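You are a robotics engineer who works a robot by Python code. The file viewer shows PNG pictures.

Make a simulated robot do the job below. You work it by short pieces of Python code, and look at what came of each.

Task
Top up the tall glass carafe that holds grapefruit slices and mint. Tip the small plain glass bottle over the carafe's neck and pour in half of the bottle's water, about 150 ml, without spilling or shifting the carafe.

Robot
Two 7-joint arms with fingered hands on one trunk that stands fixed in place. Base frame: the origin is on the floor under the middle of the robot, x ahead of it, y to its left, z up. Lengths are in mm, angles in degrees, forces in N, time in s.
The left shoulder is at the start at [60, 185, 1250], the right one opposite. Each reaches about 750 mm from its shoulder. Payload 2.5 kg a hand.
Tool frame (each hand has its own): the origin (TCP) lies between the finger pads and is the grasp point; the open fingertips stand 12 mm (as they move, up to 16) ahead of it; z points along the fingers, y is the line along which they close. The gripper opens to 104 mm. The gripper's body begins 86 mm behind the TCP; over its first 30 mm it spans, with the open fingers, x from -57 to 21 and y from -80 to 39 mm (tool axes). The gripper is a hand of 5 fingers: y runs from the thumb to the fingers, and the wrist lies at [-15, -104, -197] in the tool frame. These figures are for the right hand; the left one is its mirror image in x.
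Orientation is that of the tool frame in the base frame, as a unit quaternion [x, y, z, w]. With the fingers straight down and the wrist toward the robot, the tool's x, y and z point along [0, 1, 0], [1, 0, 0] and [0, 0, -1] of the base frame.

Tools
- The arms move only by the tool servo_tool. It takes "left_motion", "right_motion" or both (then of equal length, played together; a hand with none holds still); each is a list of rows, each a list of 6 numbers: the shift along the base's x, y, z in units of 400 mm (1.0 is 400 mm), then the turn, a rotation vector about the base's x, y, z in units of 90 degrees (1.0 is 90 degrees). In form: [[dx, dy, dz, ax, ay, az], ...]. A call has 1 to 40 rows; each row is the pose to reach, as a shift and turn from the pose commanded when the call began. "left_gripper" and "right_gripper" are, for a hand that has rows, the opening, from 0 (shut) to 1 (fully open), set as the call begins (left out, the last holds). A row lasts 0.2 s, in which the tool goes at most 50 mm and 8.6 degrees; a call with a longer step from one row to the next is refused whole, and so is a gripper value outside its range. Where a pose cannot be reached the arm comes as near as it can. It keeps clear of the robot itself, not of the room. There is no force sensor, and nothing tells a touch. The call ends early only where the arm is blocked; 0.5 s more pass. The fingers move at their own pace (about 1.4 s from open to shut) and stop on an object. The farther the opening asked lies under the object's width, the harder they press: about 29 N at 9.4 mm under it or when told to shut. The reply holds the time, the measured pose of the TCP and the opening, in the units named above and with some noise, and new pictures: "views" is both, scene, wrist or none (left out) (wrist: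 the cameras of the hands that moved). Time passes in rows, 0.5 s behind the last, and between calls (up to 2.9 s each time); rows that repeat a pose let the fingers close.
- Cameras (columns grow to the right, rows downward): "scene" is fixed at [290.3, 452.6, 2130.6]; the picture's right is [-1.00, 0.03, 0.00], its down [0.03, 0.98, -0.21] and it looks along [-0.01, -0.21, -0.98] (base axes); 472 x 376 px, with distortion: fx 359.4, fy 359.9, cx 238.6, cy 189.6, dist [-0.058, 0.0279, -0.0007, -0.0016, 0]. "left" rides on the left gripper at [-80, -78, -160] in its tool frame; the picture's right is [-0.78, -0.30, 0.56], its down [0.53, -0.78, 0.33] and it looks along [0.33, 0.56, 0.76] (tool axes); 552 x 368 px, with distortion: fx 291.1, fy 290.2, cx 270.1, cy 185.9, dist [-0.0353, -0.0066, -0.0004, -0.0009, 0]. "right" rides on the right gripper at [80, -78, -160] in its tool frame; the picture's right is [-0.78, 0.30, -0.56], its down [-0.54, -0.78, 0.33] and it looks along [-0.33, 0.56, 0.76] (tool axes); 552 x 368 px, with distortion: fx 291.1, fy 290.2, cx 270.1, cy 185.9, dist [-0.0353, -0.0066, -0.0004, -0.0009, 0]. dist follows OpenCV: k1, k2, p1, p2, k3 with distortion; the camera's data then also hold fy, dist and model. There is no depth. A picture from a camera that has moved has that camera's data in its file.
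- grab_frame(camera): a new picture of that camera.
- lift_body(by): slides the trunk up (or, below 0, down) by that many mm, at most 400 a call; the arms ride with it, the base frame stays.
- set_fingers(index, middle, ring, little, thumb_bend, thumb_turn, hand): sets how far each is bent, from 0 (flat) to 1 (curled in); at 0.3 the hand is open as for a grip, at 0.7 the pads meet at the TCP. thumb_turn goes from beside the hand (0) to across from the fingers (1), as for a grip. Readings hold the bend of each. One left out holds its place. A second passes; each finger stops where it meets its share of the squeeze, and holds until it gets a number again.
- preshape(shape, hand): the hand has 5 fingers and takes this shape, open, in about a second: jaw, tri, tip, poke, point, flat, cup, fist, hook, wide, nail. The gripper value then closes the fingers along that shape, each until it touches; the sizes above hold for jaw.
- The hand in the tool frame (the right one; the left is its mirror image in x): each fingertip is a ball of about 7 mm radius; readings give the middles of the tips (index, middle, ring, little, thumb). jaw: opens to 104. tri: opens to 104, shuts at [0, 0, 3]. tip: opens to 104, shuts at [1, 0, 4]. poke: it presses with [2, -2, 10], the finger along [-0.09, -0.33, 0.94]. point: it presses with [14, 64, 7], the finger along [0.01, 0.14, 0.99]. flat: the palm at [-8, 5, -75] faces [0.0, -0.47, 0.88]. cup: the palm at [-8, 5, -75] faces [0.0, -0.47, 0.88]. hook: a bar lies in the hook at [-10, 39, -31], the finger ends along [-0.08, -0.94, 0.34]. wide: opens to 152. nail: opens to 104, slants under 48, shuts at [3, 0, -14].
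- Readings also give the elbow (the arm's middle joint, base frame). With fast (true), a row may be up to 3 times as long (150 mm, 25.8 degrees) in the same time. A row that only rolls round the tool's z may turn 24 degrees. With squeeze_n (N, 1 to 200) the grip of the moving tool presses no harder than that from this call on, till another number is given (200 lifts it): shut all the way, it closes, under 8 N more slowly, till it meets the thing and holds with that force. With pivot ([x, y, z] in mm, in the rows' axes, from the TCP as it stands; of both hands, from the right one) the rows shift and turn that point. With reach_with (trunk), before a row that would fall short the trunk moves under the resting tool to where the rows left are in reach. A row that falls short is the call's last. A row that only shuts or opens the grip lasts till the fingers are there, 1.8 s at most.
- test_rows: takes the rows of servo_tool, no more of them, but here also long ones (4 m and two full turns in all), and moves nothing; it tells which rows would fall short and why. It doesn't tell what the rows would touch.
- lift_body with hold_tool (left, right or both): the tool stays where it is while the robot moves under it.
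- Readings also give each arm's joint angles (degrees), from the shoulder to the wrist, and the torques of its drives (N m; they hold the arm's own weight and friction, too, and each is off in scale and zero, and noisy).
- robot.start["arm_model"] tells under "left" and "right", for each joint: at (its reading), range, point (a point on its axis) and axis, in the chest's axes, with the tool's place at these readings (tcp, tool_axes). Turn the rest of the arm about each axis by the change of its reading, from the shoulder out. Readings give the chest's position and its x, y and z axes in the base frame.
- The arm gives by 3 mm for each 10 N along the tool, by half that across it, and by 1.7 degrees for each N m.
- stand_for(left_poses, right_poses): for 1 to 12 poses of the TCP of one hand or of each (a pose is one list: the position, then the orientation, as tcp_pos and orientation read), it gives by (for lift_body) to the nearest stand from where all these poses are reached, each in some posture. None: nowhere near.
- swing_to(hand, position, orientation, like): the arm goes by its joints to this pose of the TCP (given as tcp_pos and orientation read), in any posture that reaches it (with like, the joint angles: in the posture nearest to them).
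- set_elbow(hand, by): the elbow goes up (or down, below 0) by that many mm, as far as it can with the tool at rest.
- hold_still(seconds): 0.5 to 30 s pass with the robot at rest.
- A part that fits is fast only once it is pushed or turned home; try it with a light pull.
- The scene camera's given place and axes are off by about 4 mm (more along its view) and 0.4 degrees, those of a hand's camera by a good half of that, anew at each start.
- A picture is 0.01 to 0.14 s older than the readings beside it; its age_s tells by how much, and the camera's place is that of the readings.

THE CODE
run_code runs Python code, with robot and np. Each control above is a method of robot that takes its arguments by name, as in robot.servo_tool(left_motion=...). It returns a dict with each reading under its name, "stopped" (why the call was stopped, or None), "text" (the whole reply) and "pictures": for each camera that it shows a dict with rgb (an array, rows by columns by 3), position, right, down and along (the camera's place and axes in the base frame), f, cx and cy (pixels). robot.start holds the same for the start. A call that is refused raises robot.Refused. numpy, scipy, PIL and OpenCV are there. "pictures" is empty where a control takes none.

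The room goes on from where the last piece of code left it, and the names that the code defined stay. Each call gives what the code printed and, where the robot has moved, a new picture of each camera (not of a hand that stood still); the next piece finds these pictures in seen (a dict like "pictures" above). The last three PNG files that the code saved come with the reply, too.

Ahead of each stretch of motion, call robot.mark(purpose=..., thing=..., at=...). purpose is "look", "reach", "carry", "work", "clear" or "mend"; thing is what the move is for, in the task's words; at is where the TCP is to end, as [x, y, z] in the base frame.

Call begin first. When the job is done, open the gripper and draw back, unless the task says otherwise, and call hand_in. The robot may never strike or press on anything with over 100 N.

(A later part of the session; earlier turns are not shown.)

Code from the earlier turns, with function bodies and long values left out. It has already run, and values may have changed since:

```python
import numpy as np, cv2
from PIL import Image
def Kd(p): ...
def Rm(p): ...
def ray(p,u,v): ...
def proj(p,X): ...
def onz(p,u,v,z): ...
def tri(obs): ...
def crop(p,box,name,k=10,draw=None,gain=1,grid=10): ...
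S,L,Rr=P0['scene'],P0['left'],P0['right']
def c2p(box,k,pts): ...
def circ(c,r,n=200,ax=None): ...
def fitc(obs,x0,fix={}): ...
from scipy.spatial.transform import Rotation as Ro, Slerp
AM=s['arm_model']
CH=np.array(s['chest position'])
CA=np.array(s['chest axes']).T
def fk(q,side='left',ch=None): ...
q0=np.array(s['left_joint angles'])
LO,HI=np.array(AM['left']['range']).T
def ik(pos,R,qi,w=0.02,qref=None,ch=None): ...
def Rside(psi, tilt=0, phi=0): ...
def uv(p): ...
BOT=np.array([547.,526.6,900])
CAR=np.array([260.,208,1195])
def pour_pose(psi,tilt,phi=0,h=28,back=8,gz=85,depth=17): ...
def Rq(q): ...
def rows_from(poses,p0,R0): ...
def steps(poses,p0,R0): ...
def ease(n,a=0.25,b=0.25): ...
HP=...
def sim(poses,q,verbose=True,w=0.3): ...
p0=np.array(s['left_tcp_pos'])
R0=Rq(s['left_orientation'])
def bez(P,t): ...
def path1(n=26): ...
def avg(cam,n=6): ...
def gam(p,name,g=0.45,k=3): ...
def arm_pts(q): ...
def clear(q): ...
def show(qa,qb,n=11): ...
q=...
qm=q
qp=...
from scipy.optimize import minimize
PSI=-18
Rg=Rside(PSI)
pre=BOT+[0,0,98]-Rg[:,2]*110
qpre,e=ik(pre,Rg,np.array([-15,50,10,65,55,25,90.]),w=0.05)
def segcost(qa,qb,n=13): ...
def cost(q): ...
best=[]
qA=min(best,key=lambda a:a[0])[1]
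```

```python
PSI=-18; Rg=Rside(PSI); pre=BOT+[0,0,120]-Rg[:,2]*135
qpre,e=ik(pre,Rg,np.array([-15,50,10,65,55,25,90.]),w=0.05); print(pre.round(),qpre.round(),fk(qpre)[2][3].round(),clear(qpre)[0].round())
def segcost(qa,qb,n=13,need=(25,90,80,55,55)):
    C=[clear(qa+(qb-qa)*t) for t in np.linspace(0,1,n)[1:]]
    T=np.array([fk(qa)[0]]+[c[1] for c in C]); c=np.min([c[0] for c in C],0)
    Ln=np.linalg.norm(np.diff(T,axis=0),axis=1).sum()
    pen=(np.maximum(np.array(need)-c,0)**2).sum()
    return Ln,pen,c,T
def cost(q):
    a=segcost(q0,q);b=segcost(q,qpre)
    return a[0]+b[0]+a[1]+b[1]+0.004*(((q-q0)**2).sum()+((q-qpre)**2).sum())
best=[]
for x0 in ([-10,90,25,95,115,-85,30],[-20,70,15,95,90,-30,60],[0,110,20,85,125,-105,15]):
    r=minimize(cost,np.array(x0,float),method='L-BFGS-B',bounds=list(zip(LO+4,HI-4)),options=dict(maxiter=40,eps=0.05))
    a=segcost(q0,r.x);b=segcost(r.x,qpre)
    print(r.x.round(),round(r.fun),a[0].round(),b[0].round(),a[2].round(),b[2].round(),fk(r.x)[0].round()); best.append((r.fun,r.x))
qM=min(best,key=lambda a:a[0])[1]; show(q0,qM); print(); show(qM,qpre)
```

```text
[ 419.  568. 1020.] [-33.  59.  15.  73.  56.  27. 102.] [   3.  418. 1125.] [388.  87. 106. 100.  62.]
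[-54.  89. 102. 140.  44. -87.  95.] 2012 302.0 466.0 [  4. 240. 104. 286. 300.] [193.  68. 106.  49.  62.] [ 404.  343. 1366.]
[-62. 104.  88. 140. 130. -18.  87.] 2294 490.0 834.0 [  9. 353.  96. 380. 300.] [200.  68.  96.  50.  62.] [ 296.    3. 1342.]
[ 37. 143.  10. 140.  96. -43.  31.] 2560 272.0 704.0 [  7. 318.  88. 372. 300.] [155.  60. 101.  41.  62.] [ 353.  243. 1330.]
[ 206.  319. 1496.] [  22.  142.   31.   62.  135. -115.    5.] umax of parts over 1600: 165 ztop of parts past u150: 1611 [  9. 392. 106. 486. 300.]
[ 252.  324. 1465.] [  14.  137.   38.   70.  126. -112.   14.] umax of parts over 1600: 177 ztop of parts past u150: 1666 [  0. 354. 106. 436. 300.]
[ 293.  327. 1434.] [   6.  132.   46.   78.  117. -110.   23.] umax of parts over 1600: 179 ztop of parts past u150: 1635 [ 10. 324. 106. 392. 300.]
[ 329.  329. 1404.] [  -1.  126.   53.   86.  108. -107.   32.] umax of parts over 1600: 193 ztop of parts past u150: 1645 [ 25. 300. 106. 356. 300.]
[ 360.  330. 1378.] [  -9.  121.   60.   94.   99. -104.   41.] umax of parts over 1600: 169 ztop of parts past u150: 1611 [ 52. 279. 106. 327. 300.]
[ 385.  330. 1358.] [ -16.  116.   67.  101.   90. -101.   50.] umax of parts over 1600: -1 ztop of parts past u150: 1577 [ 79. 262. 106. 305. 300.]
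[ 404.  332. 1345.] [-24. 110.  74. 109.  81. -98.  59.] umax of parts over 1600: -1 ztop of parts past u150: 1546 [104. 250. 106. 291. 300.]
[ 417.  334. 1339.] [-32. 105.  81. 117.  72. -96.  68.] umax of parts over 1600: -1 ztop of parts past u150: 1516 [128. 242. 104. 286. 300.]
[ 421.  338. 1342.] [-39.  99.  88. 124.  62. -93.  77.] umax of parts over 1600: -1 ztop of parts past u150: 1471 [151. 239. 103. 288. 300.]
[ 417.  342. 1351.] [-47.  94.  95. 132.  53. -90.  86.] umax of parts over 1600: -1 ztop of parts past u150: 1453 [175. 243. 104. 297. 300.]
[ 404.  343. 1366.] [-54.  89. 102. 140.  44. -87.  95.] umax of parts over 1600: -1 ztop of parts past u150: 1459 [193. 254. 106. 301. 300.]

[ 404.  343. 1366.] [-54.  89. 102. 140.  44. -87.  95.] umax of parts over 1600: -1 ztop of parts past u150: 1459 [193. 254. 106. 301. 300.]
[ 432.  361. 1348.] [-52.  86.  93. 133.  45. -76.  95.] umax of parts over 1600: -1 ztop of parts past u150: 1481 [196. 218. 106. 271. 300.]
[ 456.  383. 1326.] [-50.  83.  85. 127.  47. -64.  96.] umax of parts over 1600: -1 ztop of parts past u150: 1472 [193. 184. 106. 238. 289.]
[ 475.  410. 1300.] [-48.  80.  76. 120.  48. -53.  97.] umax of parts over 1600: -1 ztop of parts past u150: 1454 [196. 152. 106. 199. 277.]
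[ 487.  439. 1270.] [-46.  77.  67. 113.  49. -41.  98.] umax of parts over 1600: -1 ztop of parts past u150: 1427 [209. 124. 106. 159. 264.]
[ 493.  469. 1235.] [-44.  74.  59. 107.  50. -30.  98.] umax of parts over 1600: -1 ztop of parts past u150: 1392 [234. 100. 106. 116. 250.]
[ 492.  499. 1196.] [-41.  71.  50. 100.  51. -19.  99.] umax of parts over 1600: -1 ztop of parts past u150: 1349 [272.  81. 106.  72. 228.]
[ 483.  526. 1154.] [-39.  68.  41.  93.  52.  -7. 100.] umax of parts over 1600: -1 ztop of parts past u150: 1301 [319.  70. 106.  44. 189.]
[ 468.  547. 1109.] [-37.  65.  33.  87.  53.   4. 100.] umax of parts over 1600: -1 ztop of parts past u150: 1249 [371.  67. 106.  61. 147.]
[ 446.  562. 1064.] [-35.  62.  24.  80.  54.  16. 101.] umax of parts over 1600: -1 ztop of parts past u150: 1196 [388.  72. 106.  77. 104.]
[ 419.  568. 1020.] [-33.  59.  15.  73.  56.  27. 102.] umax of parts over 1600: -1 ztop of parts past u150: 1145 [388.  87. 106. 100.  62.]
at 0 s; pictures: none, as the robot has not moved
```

```python
for z in (1625,1700):
    print(z,[uv(onz(S,u/3,v/3,z)).round().tolist() for u,v in((870,650),(1000,720),(1200,845),(1416,980))])
def clear(q):
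    X,rad,p=arm_pts(q); w=uv(X)
    hood=(np.linalg.norm(np.c_[np.maximum(150-w[:,0],0)+0*w[:,0],np.maximum(320-w[:,1],0),np.maximum(1625-X[:,2],0)],axis=1)-rad).min()
    wall=(600-w[:,0]-rad).min()
    car=(np.hypot(np.maximum(np.hypot(*(X[:,:2]-CAR[:2]).T)-55,0),np.maximum(X[:,2]-CAR[2],0))-rad).min()
    bot=(np.hypot(np.maximum(np.hypot(*(X[:,:2]-BOT[:2]).T)-41,0),np.maximum(X[:,2]-1078,0))-rad).min()
    return np.array([hood,wall,car,bot,(X[:,2]-rad).min()-900]),p
h0=clear(q0)[0][0]
def segcost(qa,qb,n=13,need=(10,70,80,55,55),grow=0):
    ts=np.linspace(0,1,n)[1:]
    C=[clear(qa+(qb-qa)*t) for t in ts]
    T=np.array([fk(qa)[0]]+[c[1] for c in C]); cc=np.array([c[0] for c in C]); c=cc.min(0)
    Ln=np.linalg.norm(np.diff(T,axis=0),axis=1).sum()
    nd=np.tile(np.array(need,float),(len(ts),1)); nd[:,0]+=grow*ts
    pen=(np.maximum(nd-cc,0)**2).sum()*0.5
    return Ln,pen,c,T
def cost(q):
    a=segcost(q0,q,need=(h0,70,80,55,55),grow=40);b=segcost(q,qpre,need=(50,70,80,55,55))
    return a[0]+b[0]+a[1]+b[1]+0.004*(((q-q0)**2).sum()+((q-qpre)**2).sum())
best=[]
for x0 in ([-10,90,25,95,115,-105,30],[20,70,15,95,120,-100,40],[30,110,10,95,125,-110,15],[-20,100,50,100,100,-110,40]):
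    r=minimize(cost,np.array(x0,float),method='L-BFGS-B',bounds=list(zip(LO+3,HI-3)),options=dict(maxiter=40,eps=0.05))
    a=segcost(q0,r.x);b=segcost(r.x,qpre)
    print(r.x.round(),round(r.fun),a[0].round(),b[0].round(),a[2].round(),b[2].round(),fk(r.x)[0].round()); best.append((r.fun,r.x))
qM=min(best,key=lambda a:a[0])[1]; show(q0,qM); print(); show(qM,qpre)
```

```text
1625 [[167.0, 329.0], [151.0, 396.0], [134.0, 502.0], [115.0, 613.0]]
1700 [[182.0, 328.0], [169.0, 385.0], [154.0, 475.0], [138.0, 570.0]]
[ -63.   96.  102.  138.   44. -112.   41.] 1025 306.0 380.0 [  5. 236.  91. 233. 300.] [223.  65. 100.  53.  62.] [ 362.  401. 1280.]
[ 20.  70.  17.  92. 120. -99.  41.] 9520 364.0 471.0 [-35. 257.  57. 185. 227.] [253.  47.  62.   0.  55.] [ 352.  289. 1209.]
[ 36. 144.  23. 141.  78. -58.  24.] 1306 205.0 708.0 [ 11. 330. 106. 417. 300.] [150.  56. 103.  44.  62.] [ 342.  264. 1414.]
[ -63.   96.  102.  139.   43. -112.   40.] 1025 307.0 380.0 [  5. 235.  89. 232. 300.] [224.  65.  98.  53.  62.] [ 361.  402. 1280.]
[ 206.  319. 1496.] [  22.  142.   31.   62.  135. -115.    5.] umax of parts over 1600: 165 ztop of parts past u150: 1611 [ 10. 392. 106. 486. 300.]
[ 245.  327. 1461.] [  13.  138.   38.   70.  126. -115.    9.] umax of parts over 1600: 175 ztop of parts past u150: 1665 [  2. 358. 106. 433. 300.]
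[ 278.  335. 1425.] [   5.  133.   46.   78.  117. -115.   12.] umax of parts over 1600: 176 ztop of parts past u150: 1678 [ 19. 330. 106. 387. 300.]
[ 305.  343. 1391.] [  -4.  129.   53.   85.  108. -114.   16.] umax of parts over 1600: 165 ztop of parts past u150: 1642 [ 38. 305. 106. 348. 300.]
[ 328.  351. 1360.] [ -12.  124.   60.   93.   98. -114.   20.] umax of parts over 1600: 172 ztop of parts past u150: 1605 [ 72. 283. 106. 315. 300.]
[ 347.  359. 1333.] [ -21.  119.   67.  100.   89. -114.   23.] umax of parts over 1600: -1 ztop of parts past u150: 1569 [105. 265. 106. 284. 300.]
[ 360.  366. 1310.] [ -29.  115.   74.  108.   80. -113.   27.] umax of parts over 1600: -1 ztop of parts past u150: 1535 [135. 251. 104. 259. 300.]
[ 369.  375. 1293.] [ -38.  110.   81.  116.   71. -113.   30.] umax of parts over 1600: -1 ztop of parts past u150: 1504 [161. 241. 101. 242. 300.]
[ 373.  384. 1282.] [ -46.  105.   88.  123.   62. -113.   34.] umax of parts over 1600: -1 ztop of parts past u150: 1474 [183. 236. 100. 234. 300.]
[ 370.  393. 1277.] [ -55.  101.   95.  131.   53. -112.   37.] umax of parts over 1600: -1 ztop of parts past u150: 1427 [205. 237. 100. 235. 300.]
[ 362.  401. 1280.] [ -63.   96.  102.  138.   44. -112.   41.] umax of parts over 1600: -1 ztop of parts past u150: 1409 [226. 245.  91. 247. 300.]

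[ 362.  401. 1280.] [ -63.   96.  102.  138.   44. -112.   41.] umax of parts over 1600: -1 ztop of parts past u150: 1409 [226. 245.  91. 247. 300.]
[ 397.  412. 1258.] [-60.  92.  93. 132.  45. -98.  47.] umax of parts over 1600: -1 ztop of parts past u150: 1416 [224. 208. 102. 217. 300.]
[ 428.  426. 1235.] [-57.  89.  85. 125.  46. -84.  53.] umax of parts over 1600: -1 ztop of parts past u150: 1400 [233. 173. 105. 188. 290.]
[ 452.  443. 1210.] [-54.  85.  76. 119.  47. -70.  59.] umax of parts over 1600: -1 ztop of parts past u150: 1376 [253. 142. 106. 153. 264.]
[ 470.  463. 1185.] [-51.  81.  67. 112.  48. -56.  65.] umax of parts over 1600: -1 ztop of parts past u150: 1344 [281. 115. 106. 113. 229.]
[ 481.  485. 1160.] [-48.  77.  59. 106.  50. -42.  71.] umax of parts over 1600: -1 ztop of parts past u150: 1330 [314.  93. 106.  75. 196.]
[ 484.  509. 1134.] [-45.  74.  50.  99.  51. -29.  77.] umax of parts over 1600: -1 ztop of parts past u150: 1308 [325.  77. 106.  51. 165.]
[ 478.  531. 1106.] [-42.  70.  41.  93.  52. -15.  84.] umax of parts over 1600: -1 ztop of parts past u150: 1277 [349.  67. 106.  59. 137.]
[ 465.  550. 1078.] [-39.  66.  33.  86.  53.  -1.  90.] umax of parts over 1600: -1 ztop of parts past u150: 1238 [387.  65. 106.  56. 110.]
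[ 445.  563. 1049.] [-36.  62.  24.  80.  54.  13.  96.] umax of parts over 1600: -1 ztop of parts past u150: 1193 [392.  72. 106.  76.  85.]
[ 419.  568. 1020.] [-33.  59.  15.  73.  56.  27. 102.] umax of parts over 1600: -1 ztop of parts past u150: 1145 [392.  87. 106. 100.  62.]
at 0 s; pictures: none, as the robot has not moved
```

```python
PSI=-18; Rg=Rside(PSI); pre=BOT+[0,0,98]-Rg[:,2]*110; G=BOT+[0,0,88]+Rg[:,2]*17
def path1(n,c1,c2,lag=0):
    sl=Slerp([0,1],Ro.from_matrix([R0,Rg]))
    return [(bez([p0,p0+c1,pre+c2,pre],t),sl(t).as_matrix()) for t in np.linspace(0,1,n+1)[1:]]
def after():
    out=[(pre+(G-pre)*t,Rg) for t in (.33,.66,1)]
    out+=[(G+[0,0,60],Rg),(np.array([480,420,1120.]),Rside(-32)),(np.array([400,330,1150.]),Rside(-45,15))]
    out+=[pour_pose(-45,t,h=h) for t,h in((50,60),(65,35),(82,20))]
    return out
for c1,c2 in (([40,70,-190],[-90,-10,130]),([60,20,-200],[0,-40,200]),([100,0,-220],[30,-60,200])):
    poses=path1(20,np.array(c1),np.array(c2))
    q=sim(poses,q0,False); print(c1,c2,q.round())
    print(robot.test_rows(left_motion=rows_from(poses+after(),p0,R0))['text']); print()
```

```text
[40, 70, -190] [-90, -10, 130] [ 170.  146. -144.   69.  140.  -23.  -17.]
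left hand would fall short: row 21, 22, 23, 24, 25, 27, 28, 29 (row 21: joint 1, 2, 3 at its end (1 is at the shoulder); short by 40.0 mm and 0.0 degrees; another posture of the arm reaches the last pose; with reach_with the robot looks for a place from which the rows are in reach)
left fingertips at the last pose, as now bent (base frame): [[348.0, 268.0, 1290.0], [361.0, 279.0, 1289.0], [370.0, 294.0, 1287.0], [366.0, 318.0, 1282.0], [340.0, 261.0, 1173.0]]

[60, 20, -200] [0, -40, 200] [ 170.  145. -145.   69.  140.  -23.  -17.]
left hand would fall short: row 21, 22, 23, 24, 25, 27, 28, 29 (row 21: joint 1, 2, 3 at its end (1 is at the shoulder); short by 40.0 mm and 0.0 degrees; another posture of the arm reaches the last pose; with reach_with the robot looks for a place from which the rows are in reach)
left fingertips at the last pose, as now bent (base frame): [[348.0, 268.0, 1290.0], [361.0, 279.0, 1289.0], [370.0, 294.0, 1287.0], [366.0, 318.0, 1282.0], [340.0, 261.0, 1173.0]]

[100, 0, -220] [30, -60, 200] [ 170.  146. -144.   69.  140.  -23.  -17.]
left hand would fall short: row 21, 22, 23, 24, 25, 27, 28, 29 (row 21: joint 1, 2, 3 at its end (1 is at the shoulder); short by 40.0 mm and 0.0 degrees; another posture of the arm reaches the last pose; with reach_with the robot looks for a place from which the rows are in reach)
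left fingertips at the last pose, as now bent (base frame): [[348.0, 268.0, 1290.0], [361.0, 279.0, 1289.0], [370.0, 294.0, 1287.0], [366.0, 318.0, 1282.0], [340.0, 261.0, 1173.0]]
at 0 s; pictures: scene
```

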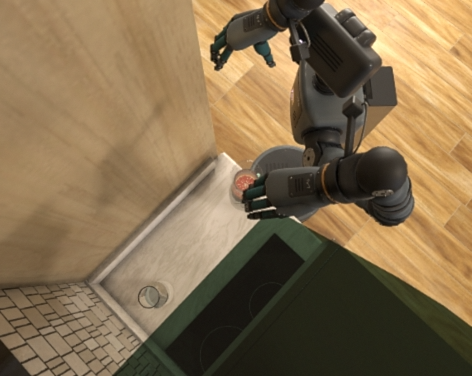

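```python
import time
mP=np.array(AM['left']['point']); mA=np.array(AM['left']['axis']); mA/=np.linalg.norm(mA,axis=1)[:,None]; mAt=np.array(AM['left']['at'])
mT=np.array(AM['left']['tcp']); mR=np.array(AM['left']['tool_axes']).T
Kx=[np.array([[0,-a[2],a[1]],[a[2],0,-a[0]],[-a[1],a[0],0]]) for a in mA]; K2=[k@k for k in Kx]; I3=np.eye(3)
def fkj(q):
    R=CA.copy();t=CH.copy();P=np.zeros((7,3));A=np.zeros((7,3));d=np.radians(q-mAt);sn=np.sin(d);cs=1-np.cos(d)
    for i in range(7):
        P[i]=R@mP[i]+t;A[i]=R@mA[i]
        R=R@(I3+sn[i]*Kx[i]+cs[i]*K2[i]); t=P[i]-R@mP[i]
    return R@mT+t,R@mR,P,A
def fk(q,side='left',ch=None): return fkj(q)[:3]
def dik(q,p,R,it=2,lam=6.):
    for _ in range(it):
        t,Rc,P,A=fkj(q); E=R@Rc.T
        e=np.r_[p-t,150*np.array([E[2,1]-E[1,2],E[0,2]-E[2,0],E[1,0]-E[0,1]])]
        J=np.vstack([np.cross(A,t-P).T,300*A.T]); 
        dq=np.degrees(J.T@np.linalg.solve(J@J.T+lam**2*np.eye(6),e))
        bad=((q+dq>HI+.3)|(q+dq<LO-.3))
        if bad.any():
            J[:,bad]=0; dq=np.degrees(J.T@np.linalg.solve(J@J.T+lam**2*np.eye(6),e))
        q=np.clip(q+dq,LO-.3,HI+.3)
    return q,np.linalg.norm(e)
rvg=Ro.from_matrix(Rg@R0.T).as_rotvec()
def path2(x,ts):
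    P=np.array([p0,p0+x[0:3],(p0+pre)/2+x[3:6],pre+x[6:9],pre]); Rv=np.array([0*rvg,rvg*.25+x[9:12]/150,rvg*.5+x[12:15]/150,rvg*.75+x[15:18]/150,rvg])
    t=np.array(ts)[:,None]; B=np.hstack([(1-t)**4,4*t*(1-t)**3,6*t**2*(1-t)**2,4*t**3*(1-t),t**4])
    return list(zip(B@P,Ro.from_rotvec(B@Rv).as_matrix()@R0))
def run(x,n=36):
    ps=path2(x,np.linspace(0,1,n+1)[1:]); q=q0.copy(); Q=[];E=[]
    for p,R in ps:
        q,e=dik(q,p,R); Q.append(q);E.append(e)
    return ps,np.array(Q),np.array(E)
x=np.r_[30,40,-150,0,0,0,-40,0,90,np.zeros(9)]
t0=time.time(); ps,Q,E=run(x); print(time.time()-t0,Q[-1].round(),E.max())
def score(x,v=False):
    ps,Q,E=run(x); T=np.array([p0]+[p for p,R in ps]); Ln=np.linalg.norm(np.diff(T,axis=0),axis=1).sum()
    C=np.array([clear(q)[0] for q in Q[1::2]]); ts=np.linspace(0,1,len(C)+1)[1:]
    nd=np.tile(np.array([0,70,80,55,36.]),(len(C),1)); nd[:,0]=np.minimum(h0+150*ts,50)
    pen=(np.maximum(nd-C,0)**2).sum()*.3
    dq=np.diff(np.vstack([q0,Q]),axis=0)
    st=steps(ps,p0,R0)
    f=Ln+pen+0.25*(dq**2).sum()+1.0*np.abs(Q[-1]-[-5,52,5,62,50,24,98]).sum()+2*st[:,1].sum()+5*np.maximum(E-3,0).sum()
    if v: print('len',Ln.round(),'pen',pen.round(),'rot',st[:,1].sum().round(),'dqmax',np.abs(dq).max().round(1),'end',Q[-1].round(),'clear',C.min(0).round(),'E',E.max().round(1),round(f))
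    return f
rng=np.random.default_rng(1); t0=time.time()
mu=x.copy(); sg=np.full(18,70.)
for g in range(14):
    X=mu+sg*rng.standard_normal((70,18)); F=np.array([score(a) for a in X]); i=np.argsort(F)[:10]
    mu=X[i].mean(0); sg=0.6*sg+0.4*X[i].std(0)*1.1
    if time.time()-t0>50: break
print(g,mu.round(),sg.round()); score(mu,True); score(X[i[0]],True)
```

```text
0.020543575286865234 [ 170.  144. -147.   67.  149.  -23.  -24.] 24.631534284330403
13 [-216.  124. -153.  -97.   24.   36.  -79.  -50.  149.   16.   49.  -27.
   11.   29.  -35.  -36.  -27. -106.] [22. 37. 21. 45. 60. 58. 33. 29. 31. 33. 20. 27. 43. 30. 38. 46. 31. 14.]
len 696.0 pen 0.0 rot 120.0 dqmax 7.6 end [ 170.  144. -146.   67.  146.  -23.  -22.] clear [ 28.  76. 100.  76.  40.] E 3.8 2198
len 673.0 pen 20.0 rot 128.0 dqmax 7.3 end [ 170.  144. -146.   67.  146.  -23.  -23.] clear [ 27.  76. 100.  79.  40.] E 2.7 2199
at 0 s; pictures: none, as the robot has not moved
```

```python
qpre,e=ik(pre,Rg,np.array([-5,52,5,62,50,24,98.]),w=0.05); print(qpre.round(),e)
def path3(x,ts):
    Qc=np.array([q0,x[:7],x[7:14],qpre]); t=np.array(ts)[:,None]
    B=np.hstack([(1-t)**3,3*t*(1-t)**2,3*t**2*(1-t),t**3]); Qd=B@Qc
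    return [fkj(q)[:2] for q in Qd],Qd
def run(x,n=36,lam=6.):
    ps,Qd=path3(x,np.linspace(0,1,n+1)[1:]); q=q0.copy(); Q=[];E=[]
    for p,R in ps:
        q,e=dik(q,p,R,lam=lam); Q.append(q);E.append(e)
    run.Qd=Qd
    return ps,np.array(Q),np.array(E)
def score(x,v=False):
    ps,Q,E=run(x); T=np.array([p0]+[p for p,R in ps]); Ln=np.linalg.norm(np.diff(T,axis=0),axis=1).sum()
    C=np.array([clear(q)[0] for q in Q[1::2]]); ts=np.linspace(0,1,len(C)+1)[1:]
    nd=np.tile(np.array([0,65,80,50,36.]),(len(C),1)); nd[:,0]=np.minimum(h0+120*ts,45)
    pen=(np.maximum(nd-C,0)**2).sum()*.3
    dq=np.diff(np.vstack([q0,Q]),axis=0)
    st=steps(ps,p0,R0); dev=np.abs(Q-run.Qd).mean(0).sum()
    f=Ln+pen+0.1*(dq**2).sum()+2.0*np.abs(Q[-1]-qpre).sum()+2*st[:,1].sum()+5*np.maximum(E-3,0).sum()+dev
    if v: print('len',Ln.round(),'pen',pen.round(),'rot',st[:,1].sum().round(),'dqmax',np.abs(dq).max().round(1),'end',Q[-1].round(),'clear',C.min(0).round(),'E',E.max().round(1),'dev',dev.round(),round(f))
    return f
x=np.r_[[25,110,25,100,120,-115,20],[-20,75,25,110,70,-30,70]].astype(float)
score(x,True)
rng=np.random.default_rng(1); t0=time.time()
mu=x.copy(); sg=np.full(14,18.)
for g in range(40):
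    X=mu+sg*rng.standard_normal((70,14)); F=np.array([score(a) for a in X]); i=np.argsort(F)[:10]
    new=X[i].mean(0); sg=0.7*sg+0.3*np.sqrt(((X[i]-mu)**2).mean(0)); mu=new
    if time.time()-t0>70: break
print(g,mu.round(),sg.round()); score(mu,True); score(X[i[0]],True)
```

```text
[-20.  56.   7.  67.  50.  27. 103.] 0.022169439354104127
len 718.0 pen 3720.0 rot 119.0 dqmax 102.3 end [ 170.  125. -147.  104.  -36.   -9.  172.] clear [-26.  68. 100.   0.  89.] E 279.6 dev 186.0 15218
22 [  34.  151.   18.  114.  127. -100.   49.  -41.   96.   43.  117.   38.
   30.   75.] [ 8.  6.  6.  6.  7.  9. 10.  5.  6.  4.  3. 10.  7. 10.]
len 843.0 pen 9.0 rot 151.0 dqmax 6.3 end [-21.  59.   2.  67.  59.  29.  99.] clear [ 19.  63. 104.  45.  40.] E 3.2 dev 17.0 1417
len 838.0 pen 17.0 rot 154.0 dqmax 6.3 end [-21.  59.   3.  67.  58.  29.  99.] clear [ 20.  62. 103.  44.  40.] E 3.0 dev 16.0 1416
at 0 s; pictures: none, as the robot has not moved
```

```python
xb=mu.copy()
ps,Q,E=run(xb,24)
for (p,R),q in zip(ps,Q):
    J=fk(q)[2]; print(p.round(),q.round(),'elb',J[3].round(),'wr',J[5].round(),clear(q)[0].round())
print(steps(ps,p0,R0).round(1).T)
print(robot.test_rows(left_motion=rows_from(ps+after(),p0,R0))['text'])
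```

```text
[ 214.  313. 1485.] [  23.  143.   30.   69.  134. -113.   11.] elb [ -10.  339. 1462.] wr [ 113.  313. 1685.] [ 17. 391. 106. 475. 300.]
[ 229.  311. 1473.] [  23.  143.   28.   74.  132. -109.   16.] elb [ -11.  338. 1462.] wr [ 129.  298. 1672.] [ 24. 381. 106. 461. 300.]
[ 250.  312. 1460.] [  23.  143.   27.   80.  129. -104.   20.] elb [ -10.  339. 1462.] wr [ 147.  287. 1658.] [ 33. 367. 106. 444. 300.]
[ 276.  314. 1448.] [ 22. 143.  26.  84. 126. -98.  25.] elb [  -6.  341. 1462.] wr [ 167.  281. 1641.] [ 34. 347. 106. 426. 300.]
[ 306.  316. 1437.] [ 21. 142.  24.  89. 123. -91.  29.] elb [   0.  345. 1461.] wr [ 187.  278. 1622.] [ 43. 325. 106. 407. 300.]
[ 339.  318. 1426.] [ 19. 141.  23.  92. 120. -84.  34.] elb [   9.  350. 1459.] wr [ 208.  278. 1603.] [ 49. 302. 106. 388. 300.]
[ 374.  317. 1416.] [ 17. 139.  22.  95. 116. -76.  38.] elb [  18.  356. 1455.] wr [ 228.  281. 1581.] [ 56. 278. 106. 372. 300.]
[ 408.  315. 1406.] [ 14. 137.  21.  98. 111. -67.  42.] elb [  29.  364. 1451.] wr [ 247.  286. 1559.] [ 68. 256. 106. 359. 300.]
[ 440.  310. 1398.] [ 11. 134.  20. 100. 107. -58.  46.] elb [  40.  373. 1444.] wr [ 265.  294. 1536.] [ 81. 237. 106. 348. 300.]
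[ 470.  304. 1390.] [  9. 131.  19. 102. 102. -48.  51.] elb [  52.  383. 1434.] wr [ 282.  304. 1512.] [ 99. 220. 106. 324. 300.]
[ 495.  299. 1383.] [  6. 128.  18. 103.  97. -39.  55.] elb [  62.  394. 1423.] wr [ 298.  317. 1486.] [120. 206. 106. 304. 300.]
[ 516.  297. 1376.] [  3. 124.  17. 103.  91. -30.  60.] elb [  71.  404. 1408.] wr [ 311.  331. 1459.] [143. 194. 106. 287. 300.]
[ 532.  298. 1369.] [  0. 120.  16. 103.  83. -21.  66.] elb [  79.  416. 1390.] wr [ 323.  349. 1430.] [168. 181. 106. 273. 300.]
[ 543.  305. 1360.] [ -3. 114.  16. 103.  74. -14.  74.] elb [  85.  428. 1366.] wr [ 332.  368. 1400.] [196. 169. 106. 258. 300.]
[ 549.  318. 1348.] [ -7. 107.  18. 101.  65.  -9.  79.] elb [  90.  442. 1331.] wr [ 337.  389. 1368.] [227. 155. 106. 241. 300.]
[ 551.  338. 1332.] [-13.  99.  22. 100.  60.  -4.  81.] elb [  90.  450. 1296.] wr [ 340.  411. 1333.] [234. 139. 105. 219. 300.]
[ 549.  362. 1311.] [-18.  93.  25.  98.  58.   2.  81.] elb [  84.  454. 1266.] wr [ 338.  435. 1296.] [245. 123. 104. 191. 300.]
[ 543.  391. 1285.] [-19.  87.  23.  95.  57.   8.  82.] elb [  76.  455. 1240.] wr [ 331.  458. 1256.] [264. 106. 104. 158. 290.]
[ 534.  422. 1252.] [-22.  82.  22.  92.  53.  13.  87.] elb [  66.  453. 1214.] wr [ 320.  480. 1214.] [290.  90. 104. 121. 264.]
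[ 521.  455. 1214.] [-24.  77.  21.  88.  52.  18.  89.] elb [  55.  449. 1193.] wr [ 305.  499. 1170.] [323.  76. 104.  83. 229.]
[ 504.  487. 1169.] [-25.  72.  18.  83.  53.  23.  91.] elb [  45.  444. 1173.] wr [ 286.  514. 1125.] [362.  67. 105.  55. 185.]
[ 485.  517. 1118.] [-25.  68.  14.  78.  54.  26.  93.] elb [  37.  437. 1154.] wr [ 265.  524. 1078.] [392.  62. 106.  25. 138.]
[ 464.  542. 1061.] [-23.  63.   9.  73.  55.  28.  96.] elb [  31.  427. 1133.] wr [ 243.  527. 1030.] [392.  65. 106.  50.  90.]
[442. 561. 998.] [-21.  58.   3.  67.  57.  29. 100.] elb [  29.  415. 1111.] wr [222. 522. 983.] [392.  76. 105.  79.  40.]
[[15.4 19.4 24.4 28.9 32.4 34.8 35.9 35.7 34.1 31.1 26.9 21.9 17.4 15.7
  18.7 24.9 32.2 39.4 46.2 52.3 57.6 62.1 65.9 69. ]
 [ 5.4  4.8  4.2  3.8  3.8  4.1  4.8  5.5  6.2  6.8  7.3  7.5  7.4  7.2
   6.8  6.4  6.   5.8  5.9  6.3  7.1  8.1  9.3 10.5]]
every row is in reach
left fingertips at the last pose, as now bent (base frame): [[348.0, 268.0, 1290.0], [361.0, 279.0, 1289.0], [370.0, 294.0, 1287.0], [366.0, 318.0, 1282.0], [340.0, 261.0, 1173.0]]
at 0 s; pictures: scene
```

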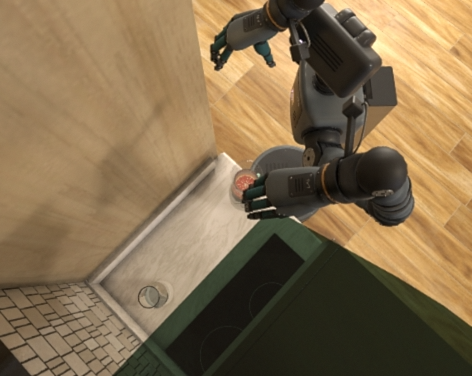

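```python
HP=np.array([[x,y,z] for x in(-24,15,58) for y in(45,74) for z in(11,-30,-70)]+[[x,-68,z] for x in(-12,12) for z in(11,-40,-90)]+[[58,0,-90],[58,-40,-129],[-24,0,-90]],float)
HS=np.array([[-80,-78,-160],[15,-104,-197],[15,-60,-135],[15,-15,-100]],float)
rad=np.r_[[50]*7,[40]*3,[35]*2,[30,34,42,35],np.zeros(len(HP))]
tt=np.linspace(0,1,6)[:,None]
def arm_pts(q):
    p,R,J=fk(q)
    return np.vstack([J[1]+(J[3]-J[1])*tt,J[3]+(J[5]-J[3])*tt,HS@R.T+p,HP@R.T+p]),rad,p
def clear(q):
    X,rad,p=arm_pts(q); w=uv(X)
    uf=165-0.2*np.maximum(w[:,1]-329,0)
    hood=(np.linalg.norm(np.c_[np.maximum(uf-w[:,0],0),np.maximum(315-w[:,1],0),np.maximum(1615-X[:,2],0)],axis=1)-rad).min()
    wall=min((605-w[:,0]-rad).min(),(w[:,1]-rad-10).min())
    car=(np.hypot(np.maximum(np.hypot(*(X[:,:2]-CAR[:2]).T)-55,0),np.maximum(X[:,2]-CAR[2],0))-rad).min()
    bot=(np.hypot(np.maximum(np.hypot(*(X[:,:2]-BOT[:2]).T)-41,0),np.maximum(X[:,2]-1078,0))-rad).min()
    return np.array([hood,wall,car,bot,(X[:,2]-rad).min()-900]),p
h0=clear(q0)[0][0]; print(clear(q0))
pre=BOT+[0,0,115]-Rg[:,2]*130
qpre,e=ik(pre,Rg,np.array([-25,54,10,70,54,26,98.]),w=0.05); print(pre.round(),qpre.round(),clear(qpre)[0].round())
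def score(x,v=False):
    ps,Q,E=run(x); T=np.array([p0]+[p for p,R in ps]); Ln=np.linalg.norm(np.diff(T,axis=0),axis=1).sum()
    C=np.array([clear(q)[0] for q in Q]); ts=np.linspace(0,1,len(C)+1)[1:]
    nd=np.tile(np.array([0,70,80,55,45.]),(len(C),1)); nd[:,0]=np.minimum(h0+80*ts,45)
    pen=(np.maximum(nd-C,0)**2).sum()*.2
    dq=np.diff(np.vstack([q0,Q]),axis=0)
    st=steps(ps,p0,R0); dev=np.abs(Q-run.Qd).mean(0).sum()
    f=Ln+pen+0.1*(dq**2).sum()+1.0*np.abs(Q[-1]-qpre).sum()+2*st[:,1].sum()+5*np.maximum(E-3,0).sum()+dev
    if v: print('len',Ln.round(),'pen',pen.round(),'rot',st[:,1].sum().round(),'dqmax',np.abs(dq).max().round(1),'end',Q[-1].round(),'clear',C.min(0).round(),'E',E.max().round(1),'dev',dev.round(),round(f))
    return f
def cem(mu,sg,T=80):
    t0=time.time()
    for g in range(200):
        X=mu+sg*rng.standard_normal((50,len(mu))); F=np.array([score(a) for a in X]); i=np.argsort(F)[:8]
        new=X[i].mean(0); sg=0.8*sg+0.2*np.sqrt(((X[i]-mu)**2).mean(0)); mu=new
        if time.time()-t0>T: break
    print(g,mu.round(),sg.round()); score(mu,True); return mu,sg
mu,sg=cem(xb.copy(),np.full(14,12.))
```

```text
(array([ 18.52989488, 211.54591825, 106.39005876, 485.92535557,
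       300.24955999]), array([ 205.63338307,  319.4437592 , 1496.21327594]))
[ 423.  567. 1015.] [-30.  58.  13.  72.  55.  27. 102.] [392.  90. 106.  86.  57.]
32 [ 66. 145. -12. 136. 131. -93.  54. -25.  62.  48.  87.  15.  65.  81.] [ 4.  4.  6.  2.  5.  6.  7.  6.  3.  4.  2.  7.  5. 10.]
len 861.0 pen 26.0 rot 164.0 dqmax 7.1 end [-30.  58.  14.  72.  54.  27. 102.] clear [ 25.  69. 102.  46.  57.] E 2.8 dev 8.0 1436
at 0 s; pictures: none, as the robot has not moved
```

```python
mu,sg=cem(mu,np.maximum(sg,6),70)
xb=mu.copy()
def retime(fn,n,a=.2,b=.25,mm=40,dg=7):
    ts=np.linspace(0,1,301); ps=fn(ts); st=steps(ps[1:],*ps[0])
    c=np.r_[0,np.cumsum(np.hypot(st[:,0]/mm,st[:,1]/dg))]; c/=c[-1]
    return fn(np.interp(ease(n,a,b),c,ts))
poses=retime(lambda ts:path3(xb,ts)[0],32)
q=q0.copy()
for p,R in poses:
    q,e=dik(q,p,R,it=3); J=fk(q)[2]; print(p.round(),q.round(),'elb',J[3].round(),'wr',J[5].round(),clear(q)[0].round())
print(steps(poses,p0,R0).max(0))
print(robot.test_rows(left_motion=rows_from(poses+after()[1:],p0,R0))['text'])
```

```text
31 [ 75. 135. -15. 142. 132. -83.  46. -41.  63.  46.  77.   7.  67.  77.] [2. 2. 3. 1. 3. 2. 5. 2. 2. 2. 1. 4. 2. 5.]
len 843.0 pen 8.0 rot 152.0 dqmax 7.1 end [-30.  59.  12.  72.  57.  28. 101.] clear [ 24.  68. 102.  51.  57.] E 3.3 dev 10.0 1388
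[ 205.  320. 1493.] [  23.  142.   31.   64.  135. -115.    6.] elb [  -8.  343. 1459.] wr [ 100.  333. 1691.] [ 20. 213. 106. 484. 300.]
[ 205.  322. 1485.] [  25.  141.   30.   69.  133. -113.    9.] elb [ -15.  348. 1453.] wr [  99.  330. 1681.] [ 24. 216. 106. 477. 300.]
[ 211.  327. 1472.] [  28.  139.   28.   75.  131. -110.   14.] elb [ -23.  356. 1443.] wr [ 100.  328. 1665.] [ 29. 217. 106. 464. 300.]
[ 227.  334. 1457.] [  31.  136.   26.   82.  128. -105.   19.] elb [ -27.  367. 1430.] wr [ 106.  329. 1645.] [ 34. 213. 106. 445. 300.]
[ 252.  341. 1444.] [ 33. 132.  23.  88. 124. -99.  24.] elb [ -27.  379. 1418.] wr [ 118.  333. 1624.] [ 32. 203. 106. 425. 300.]
[ 282.  348. 1436.] [ 34. 129.  21.  93. 119. -91.  29.] elb [ -22.  390. 1407.] wr [ 134.  338. 1603.] [ 32. 187. 106. 407. 300.]
[ 314.  352. 1433.] [ 33. 126.  20.  96. 115. -84.  32.] elb [ -15.  399. 1397.] wr [ 150.  343. 1585.] [ 37. 168. 106. 394. 300.]
[ 346.  353. 1433.] [ 32. 123.  18.  98. 110. -76.  36.] elb [  -6.  408. 1389.] wr [ 167.  349. 1568.] [ 36. 149. 106. 387. 300.]
[ 376.  354. 1436.] [ 31. 120.  18. 100. 106. -68.  39.] elb [   4.  415. 1381.] wr [ 185.  355. 1552.] [ 39. 129. 106. 380. 300.]
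[ 404.  353. 1440.] [ 29. 117.  17. 101. 102. -60.  42.] elb [  15.  422. 1372.] wr [ 202.  362. 1536.] [ 47. 111. 106. 378. 300.]
[ 431.  352. 1445.] [ 26. 114.  16. 102.  97. -52.  45.] elb [  26.  428. 1363.] wr [ 220.  370. 1518.] [ 62.  94. 106. 375. 300.]
[ 455.  352. 1450.] [ 24. 111.  16. 102.  93. -43.  48.] elb [  37.  434. 1353.] wr [ 239.  379. 1500.] [ 81.  81. 106. 367. 300.]
[ 477.  354. 1453.] [ 20. 108.  16. 101.  88. -34.  52.] elb [  47.  440. 1340.] wr [ 257.  390. 1478.] [103.  72. 106. 359. 300.]
[ 496.  360. 1453.] [ 17. 104.  15. 100.  82. -25.  56.] elb [  58.  445. 1325.] wr [ 276.  404. 1451.] [121.  68. 106. 351. 300.]
[ 511.  370. 1446.] [ 13. 100.  15.  99.  75. -15.  61.] elb [  68.  450. 1304.] wr [ 295.  421. 1419.] [136.  71. 106. 338. 300.]
[ 522.  387. 1430.] [ 8. 94. 16. 96. 67. -5. 66.] elb [  76.  454. 1278.] wr [ 310.  440. 1379.] [158.  82. 106. 314. 300.]
[ 526.  408. 1403.] [ 2. 88. 18. 94. 64.  3. 67.] elb [  79.  455. 1249.] wr [ 320.  460. 1335.] [183.  92. 104. 271. 299.]
[ 525.  430. 1369.] [-5. 83. 21. 91. 54. 10. 74.] elb [  77.  454. 1223.] wr [ 322.  480. 1290.] [200.  98. 102. 230. 273.]
[ 520.  451. 1332.] [-11.  79.  22.  88.  51.  17.  77.] elb [  70.  451. 1203.] wr [ 318.  497. 1247.] [227.  86. 102. 194. 253.]
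[ 511.  470. 1293.] [-16.  75.  23.  86.  49.  23.  79.] elb [  62.  448. 1187.] wr [ 309.  511. 1208.] [259.  78. 103. 165. 237.]
[ 500.  487. 1256.] [-20.  72.  24.  83.  47.  27.  82.] elb [  52.  445. 1174.] wr [ 296.  522. 1172.] [295.  73. 104. 135. 224.]
[ 488.  502. 1219.] [-24.  70.  23.  81.  47.  30.  84.] elb [  43.  441. 1164.] wr [ 281.  530. 1139.] [331.  70. 105. 105. 204.]
[ 475.  516. 1184.] [-26.  67.  23.  79.  47.  33.  86.] elb [  34.  437. 1156.] wr [ 265.  536. 1110.] [368.  69. 106.  84. 175.]
[ 462.  528. 1152.] [-29.  65.  22.  77.  47.  34.  89.] elb [  26.  433. 1149.] wr [ 249.  540. 1084.] [391.  70. 106.  57. 149.]
[ 450.  539. 1121.] [-30.  64.  20.  76.  48.  35.  91.] elb [  19.  430. 1143.] wr [ 235.  541. 1062.] [392.  72. 106.  50. 127.]
[ 440.  548. 1094.] [-31.  62.  19.  74.  49.  34.  94.] elb [  14.  426. 1137.] wr [ 223.  540. 1043.] [392.  75. 106.  60. 108.]
[ 433.  555. 1070.] [-31.  61.  17.  73.  51.  33.  96.] elb [  11.  424. 1132.] wr [ 214.  538. 1028.] [392.  78. 106.  69.  93.]
[ 428.  561. 1051.] [-31.  60.  16.  73.  52.  32.  98.] elb [   9.  421. 1128.] wr [ 209.  536. 1017.] [392.  82. 106.  75.  82.]
[ 426.  564. 1035.] [-31.  59.  15.  72.  53.  30.  99.] elb [   8.  419. 1125.] wr [ 205.  533. 1009.] [392.  85. 106.  81.  72.]
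[ 424.  566. 1024.] [-31.  59.  14.  72.  54.  29. 101.] elb [   8.  418. 1123.] wr [ 204.  531. 1004.] [392.  88. 106.  84.  64.]
[ 424.  567. 1017.] [-30.  58.  13.  72.  55.  28. 101.] elb [   8.  417. 1122.] wr [ 204.  529. 1001.] [392.  89. 106.  86.  59.]
[ 423.  567. 1015.] [-30.  58.  13.  72.  55.  27. 102.] elb [   8.  417. 1121.] wr [ 203.  528. 1000.] [392.  90. 106.  86.  57.]
[43.48622293  7.33558554]
every row is in reach
left fingertips at the last pose, as now bent (base frame): [[348.0, 268.0, 1290.0], [361.0, 279.0, 1289.0], [370.0, 294.0, 1287.0], [366.0, 318.0, 1282.0], [340.0, 261.0, 1173.0]]
at 0 s; pictures: scene
```

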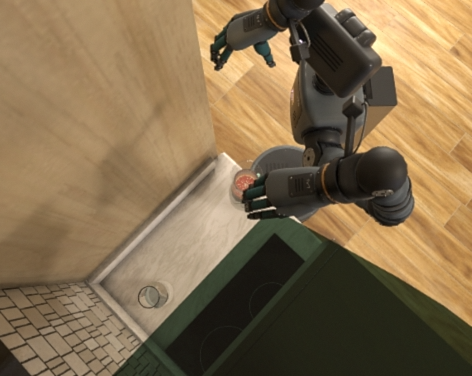

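```python
def state(r):
    global cur
    cur=r
    print({k:r[k] for k in('stopped','time_s','left_tcp_pos','left_orientation','left_opening','left_bend','left_joint angles','left_joint torques','left_elbow','chest position','right_tcp_pos') if k in r})
robot.mark(purpose='reach',thing='small plain glass bottle',at=[float(v) for v in pre.round()])
r=robot.servo_tool(left_motion=rows_from(poses,p0,R0),left_gripper=1.0)
cmd=(pre.copy(),Rg.copy())
state(r); print(r['text'])
```

```text
{'stopped': None, 'time_s': 7.7, 'left_tcp_pos': [421.4, 565.5, 1016.6], 'left_orientation': [0.11, 0.699, -0.111, 0.698], 'left_opening': 103.6, 'left_bend': [0.3, 0.3, 0.3, 0.3, 0.3, 0.97], 'left_joint angles': [-33.5, 59.4, 14.0, 74.4, 60.3, 27.9, 97.9], 'left_joint torques': [1.66, 8.24, 4.8, 1.73, 0.06, 1.05, -0.1], 'left_elbow': [3.4, 418.9, 1127.9], 'chest position': [2.6, 2.6, 1248.8], 'right_tcp_pos': [263.5, 22.7, 1434.7]}
time_s: 7.7
left_tcp_pos: [421.4, 565.5, 1016.6]
left_orientation: [0.11, 0.699, -0.111, 0.698]
left_opening: 103.6
left_shape: jaw
left_bend: [0.3, 0.3, 0.3, 0.3, 0.3, 0.97]
left_fingertips: [[-5.7, 58.4, 2.8], [10.6, 58.8, 4.1], [28.1, 59.9, -0.2], [43.7, 56.2, -19.4], [-0.6, -59.1, 2.6]]
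left_joint angles: [-33.5, 59.4, 14.0, 74.4, 60.3, 27.9, 97.9]
left_joint torques: [1.66, 8.24, 4.8, 1.73, 0.06, 1.05, -0.1]
left_elbow: [3.4, 418.9, 1127.9]
right_tcp_pos: [263.5, 22.7, 1434.7]
right_orientation: [0.708, 0.706, 0.0, -0.001]
right_opening: 103.5
right_shape: jaw
right_bend: [0.3, 0.3, 0.3, 0.3, 0.3, 0.97]
right_fingertips: [[6.1, 57.5, 3.5], [-10.9, 58.9, 4.1], [-27.9, 58.7, -0.2], [-43.0, 56.8, -18.8], [-0.8, -58.0, 2.0]]
right_joint angles: [154.8, 9.6, -73.3, 75.9, -66.1, 115.4, -103.9]
right_joint torques: [3.94, 1.47, 1.52, -2.67, -0.71, -0.19, -0.05]
right_elbow: [171.0, -211.2, 1496.4]
left joints allow a turn about the tool's z of: [40.0, -30.0]
trunk travel left (down, up): [-805.0, 45.0]
chest position: [2.6, 2.6, 1248.8]
chest axes: [[1.0, 0.0, -0.0017], [0.0, 1.0, -0.0024], [0.0017, 0.0024, 1.0]]
at 8 s; pictures: scene, left
```

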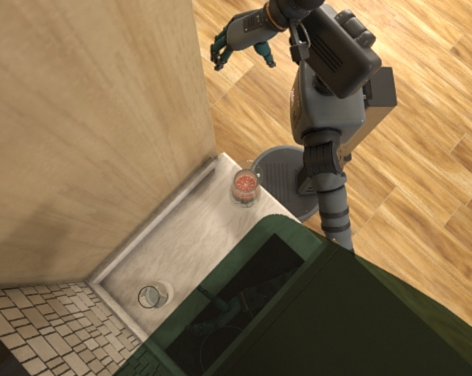

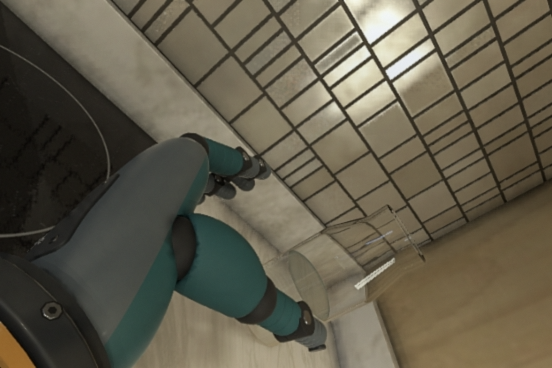

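```python
L2=avg('left',8); S2=avg('scene',8); R2=avg('right',8)
print({k:v for k,v in L2.items() if k!='rgb'})
crop(L2,(245,190,440,360),'a.png',7,gain=2.0)
crop(S2,(215,145,285,215),'b.png',14,gain=1.3,draw=[(circ(CAR,44,60),(0,255,0))])
```

```text
{'position': array([ 244.2,  540.8, 1095.4]), 'right': array([ 0.4396, -0.4543,  0.7748]), 'down': array([ 0.0735, -0.8415, -0.5351]), 'along': array([ 0.8952,  0.2922, -0.3366]), 'f': 291.1, 'cx': 270.1, 'cy': 185.9, 'fy': 290.2, 'dist': array([-0.0353, -0.0066, -0.0004, -0.0009,  0.    ]), 'model': 'radial', 'age_s': 0.047}
at 8 s; pictures: a.png, b.png
```

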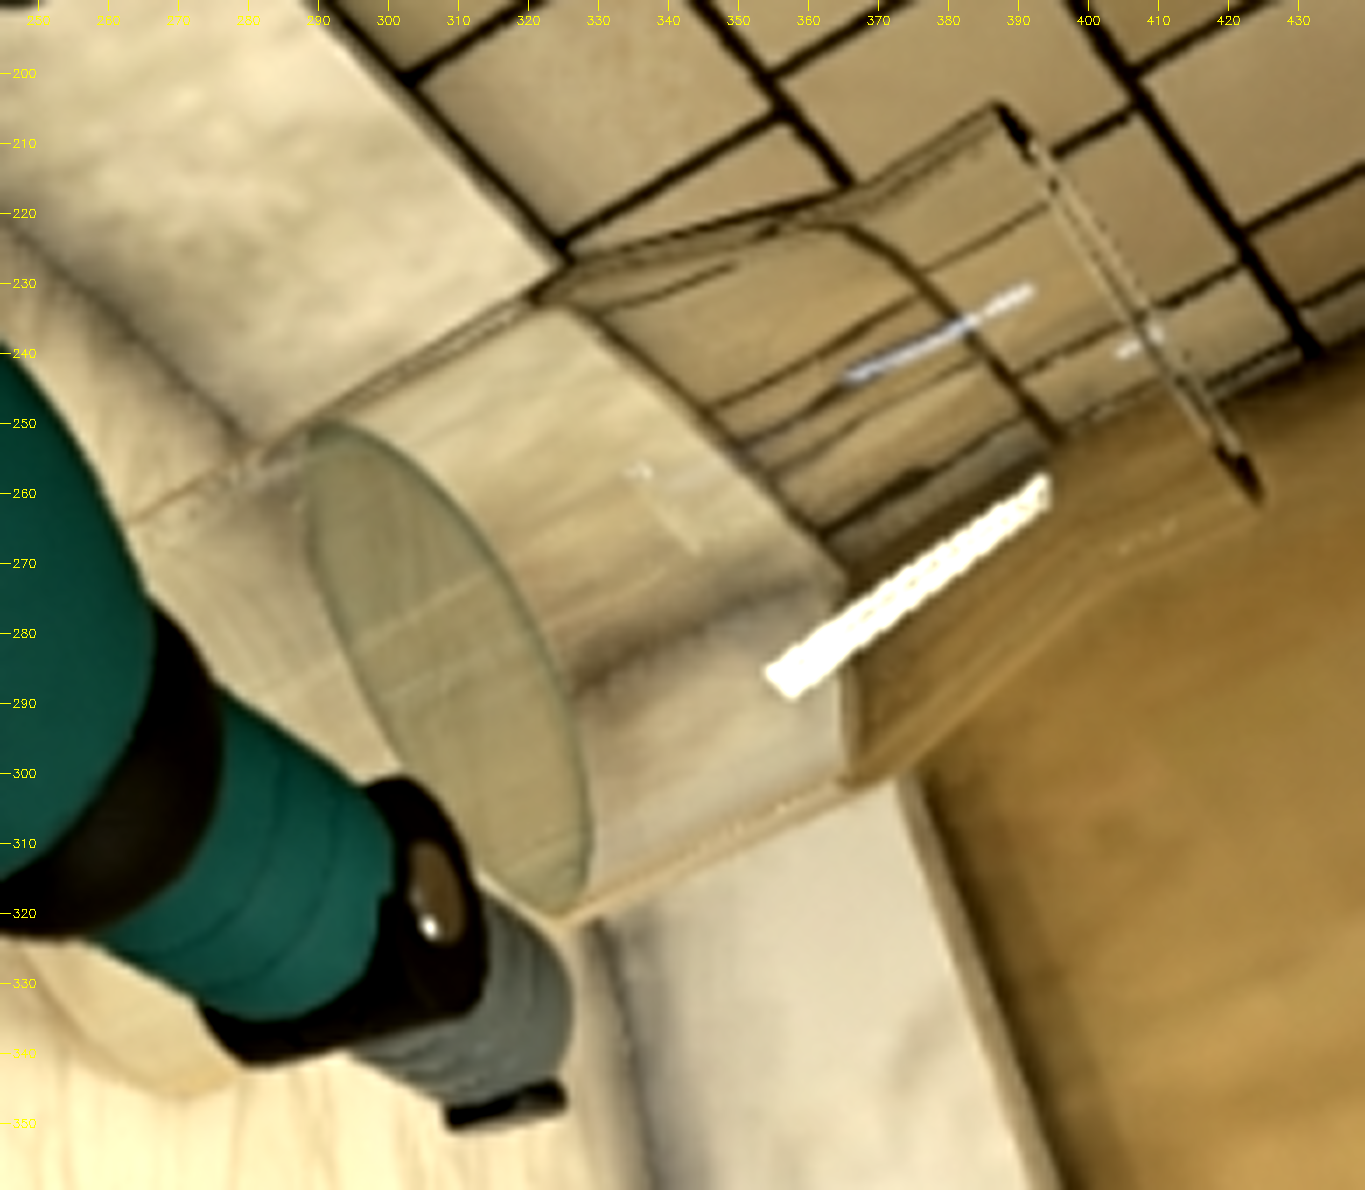

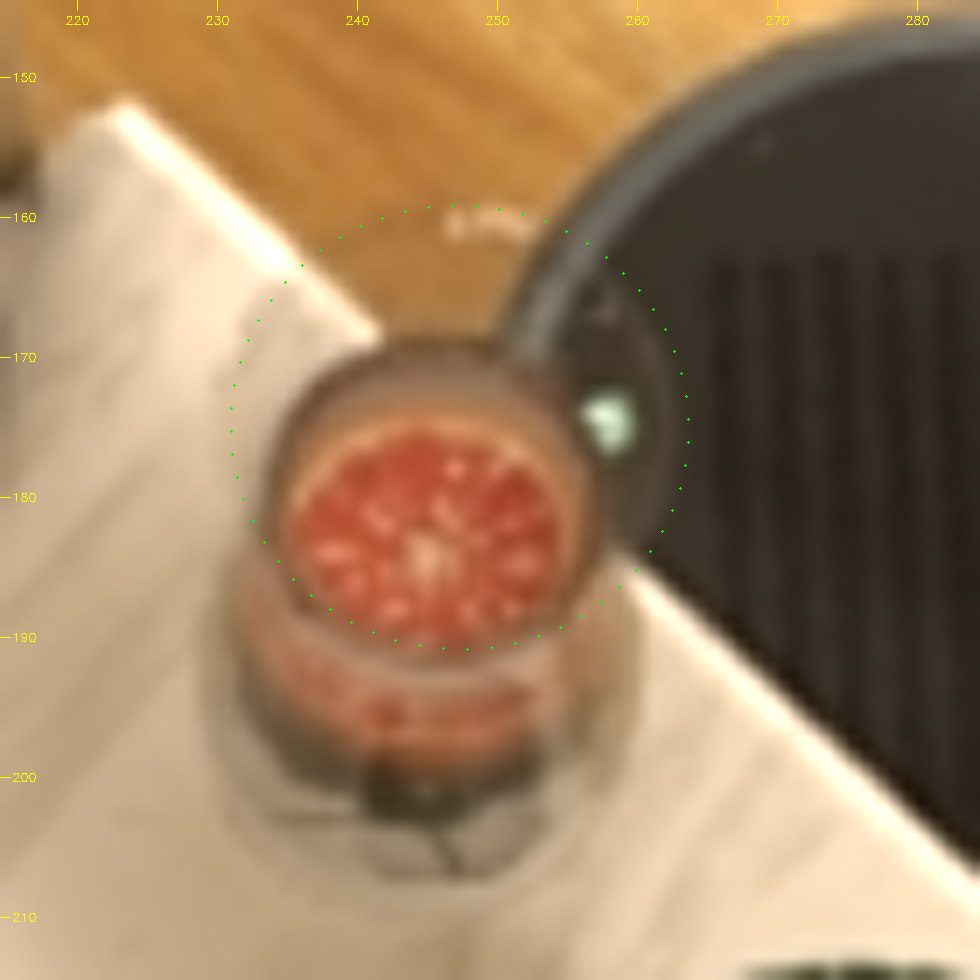

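```python
def rect(p,c,ex,ez,xr,zr,name,k=6,gain=2.0,lines=(),grid=10,pts3=()):
    xs=np.arange(xr[0],xr[1],1/k); zs=np.arange(zr[1],zr[0],-1/k)
    Xg,Zg=np.meshgrid(xs,zs); P=np.array(c)+Xg[...,None]*ex+Zg[...,None]*ez
    Y=(P.reshape(-1,3)-p['position'])@Rm(p).T; x=Y[:,0]/Y[:,2]; y=Y[:,1]/Y[:,2]
    k1,k2,p1,p2,k3=p['dist']; r2=x*x+y*y; f=1+k1*r2+k2*r2*r2
    u=(x*f+2*p1*x*y+p2*(r2+2*x*x))*p['f']+p['cx']; v=(y*f+p1*(r2+2*y*y)+2*p2*x*y)*p['fy']+p['cy']
    im=cv2.remap(p['rgb'].astype(np.float32),u.reshape(Xg.shape).astype(np.float32),v.reshape(Xg.shape).astype(np.float32),cv2.INTER_CUBIC)
    m=np.median(im[im.sum(2)>0]); im=((im-m)*gain+128).clip(0,255).astype(np.uint8).copy()
    for x in range(int(np.ceil(xr[0]/grid))*grid,xr[1],grid):
        X=int((x-xr[0])*k); cv2.line(im,(X,0),(X,10),(0,255,255),1); cv2.putText(im,str(x),(X-12,24),0,.4,(0,255,255),1)
    for z in range(int(np.ceil(zr[0]/grid))*grid,zr[1],grid):
        Yp=int((zr[1]-z)*k); cv2.line(im,(0,Yp),(10,Yp),(0,255,255),1); cv2.putText(im,str(z),(12,Yp+4),0,.4,(0,255,255),1)
    n=np.cross(ex,ez); o=p['position']
    for pts,col in pts3:
        d=pts-o; t=((np.array(c)-o)@n)/(d@n); Q=o+d*t[:,None]-c
        for a,b in zip(Q@ex,Q@ez): cv2.circle(im,(int((a-xr[0])*k),int((zr[1]-b)*k)),1,col,-1)
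    Image.fromarray(im).save(name)
d=BOT[:2]-L2['position'][:2]; D=np.linalg.norm(d); d/=D; ex2=np.array([d[1],-d[0],0]); ez=np.array([0,0,1.]); print(D)
rect(L2,[BOT[0],BOT[1],0],ex2,ez,(-70,70),(860,1100),'a.png',k=6)
```

```text
303.13277618891686
at 8 s; pictures: a.png
```

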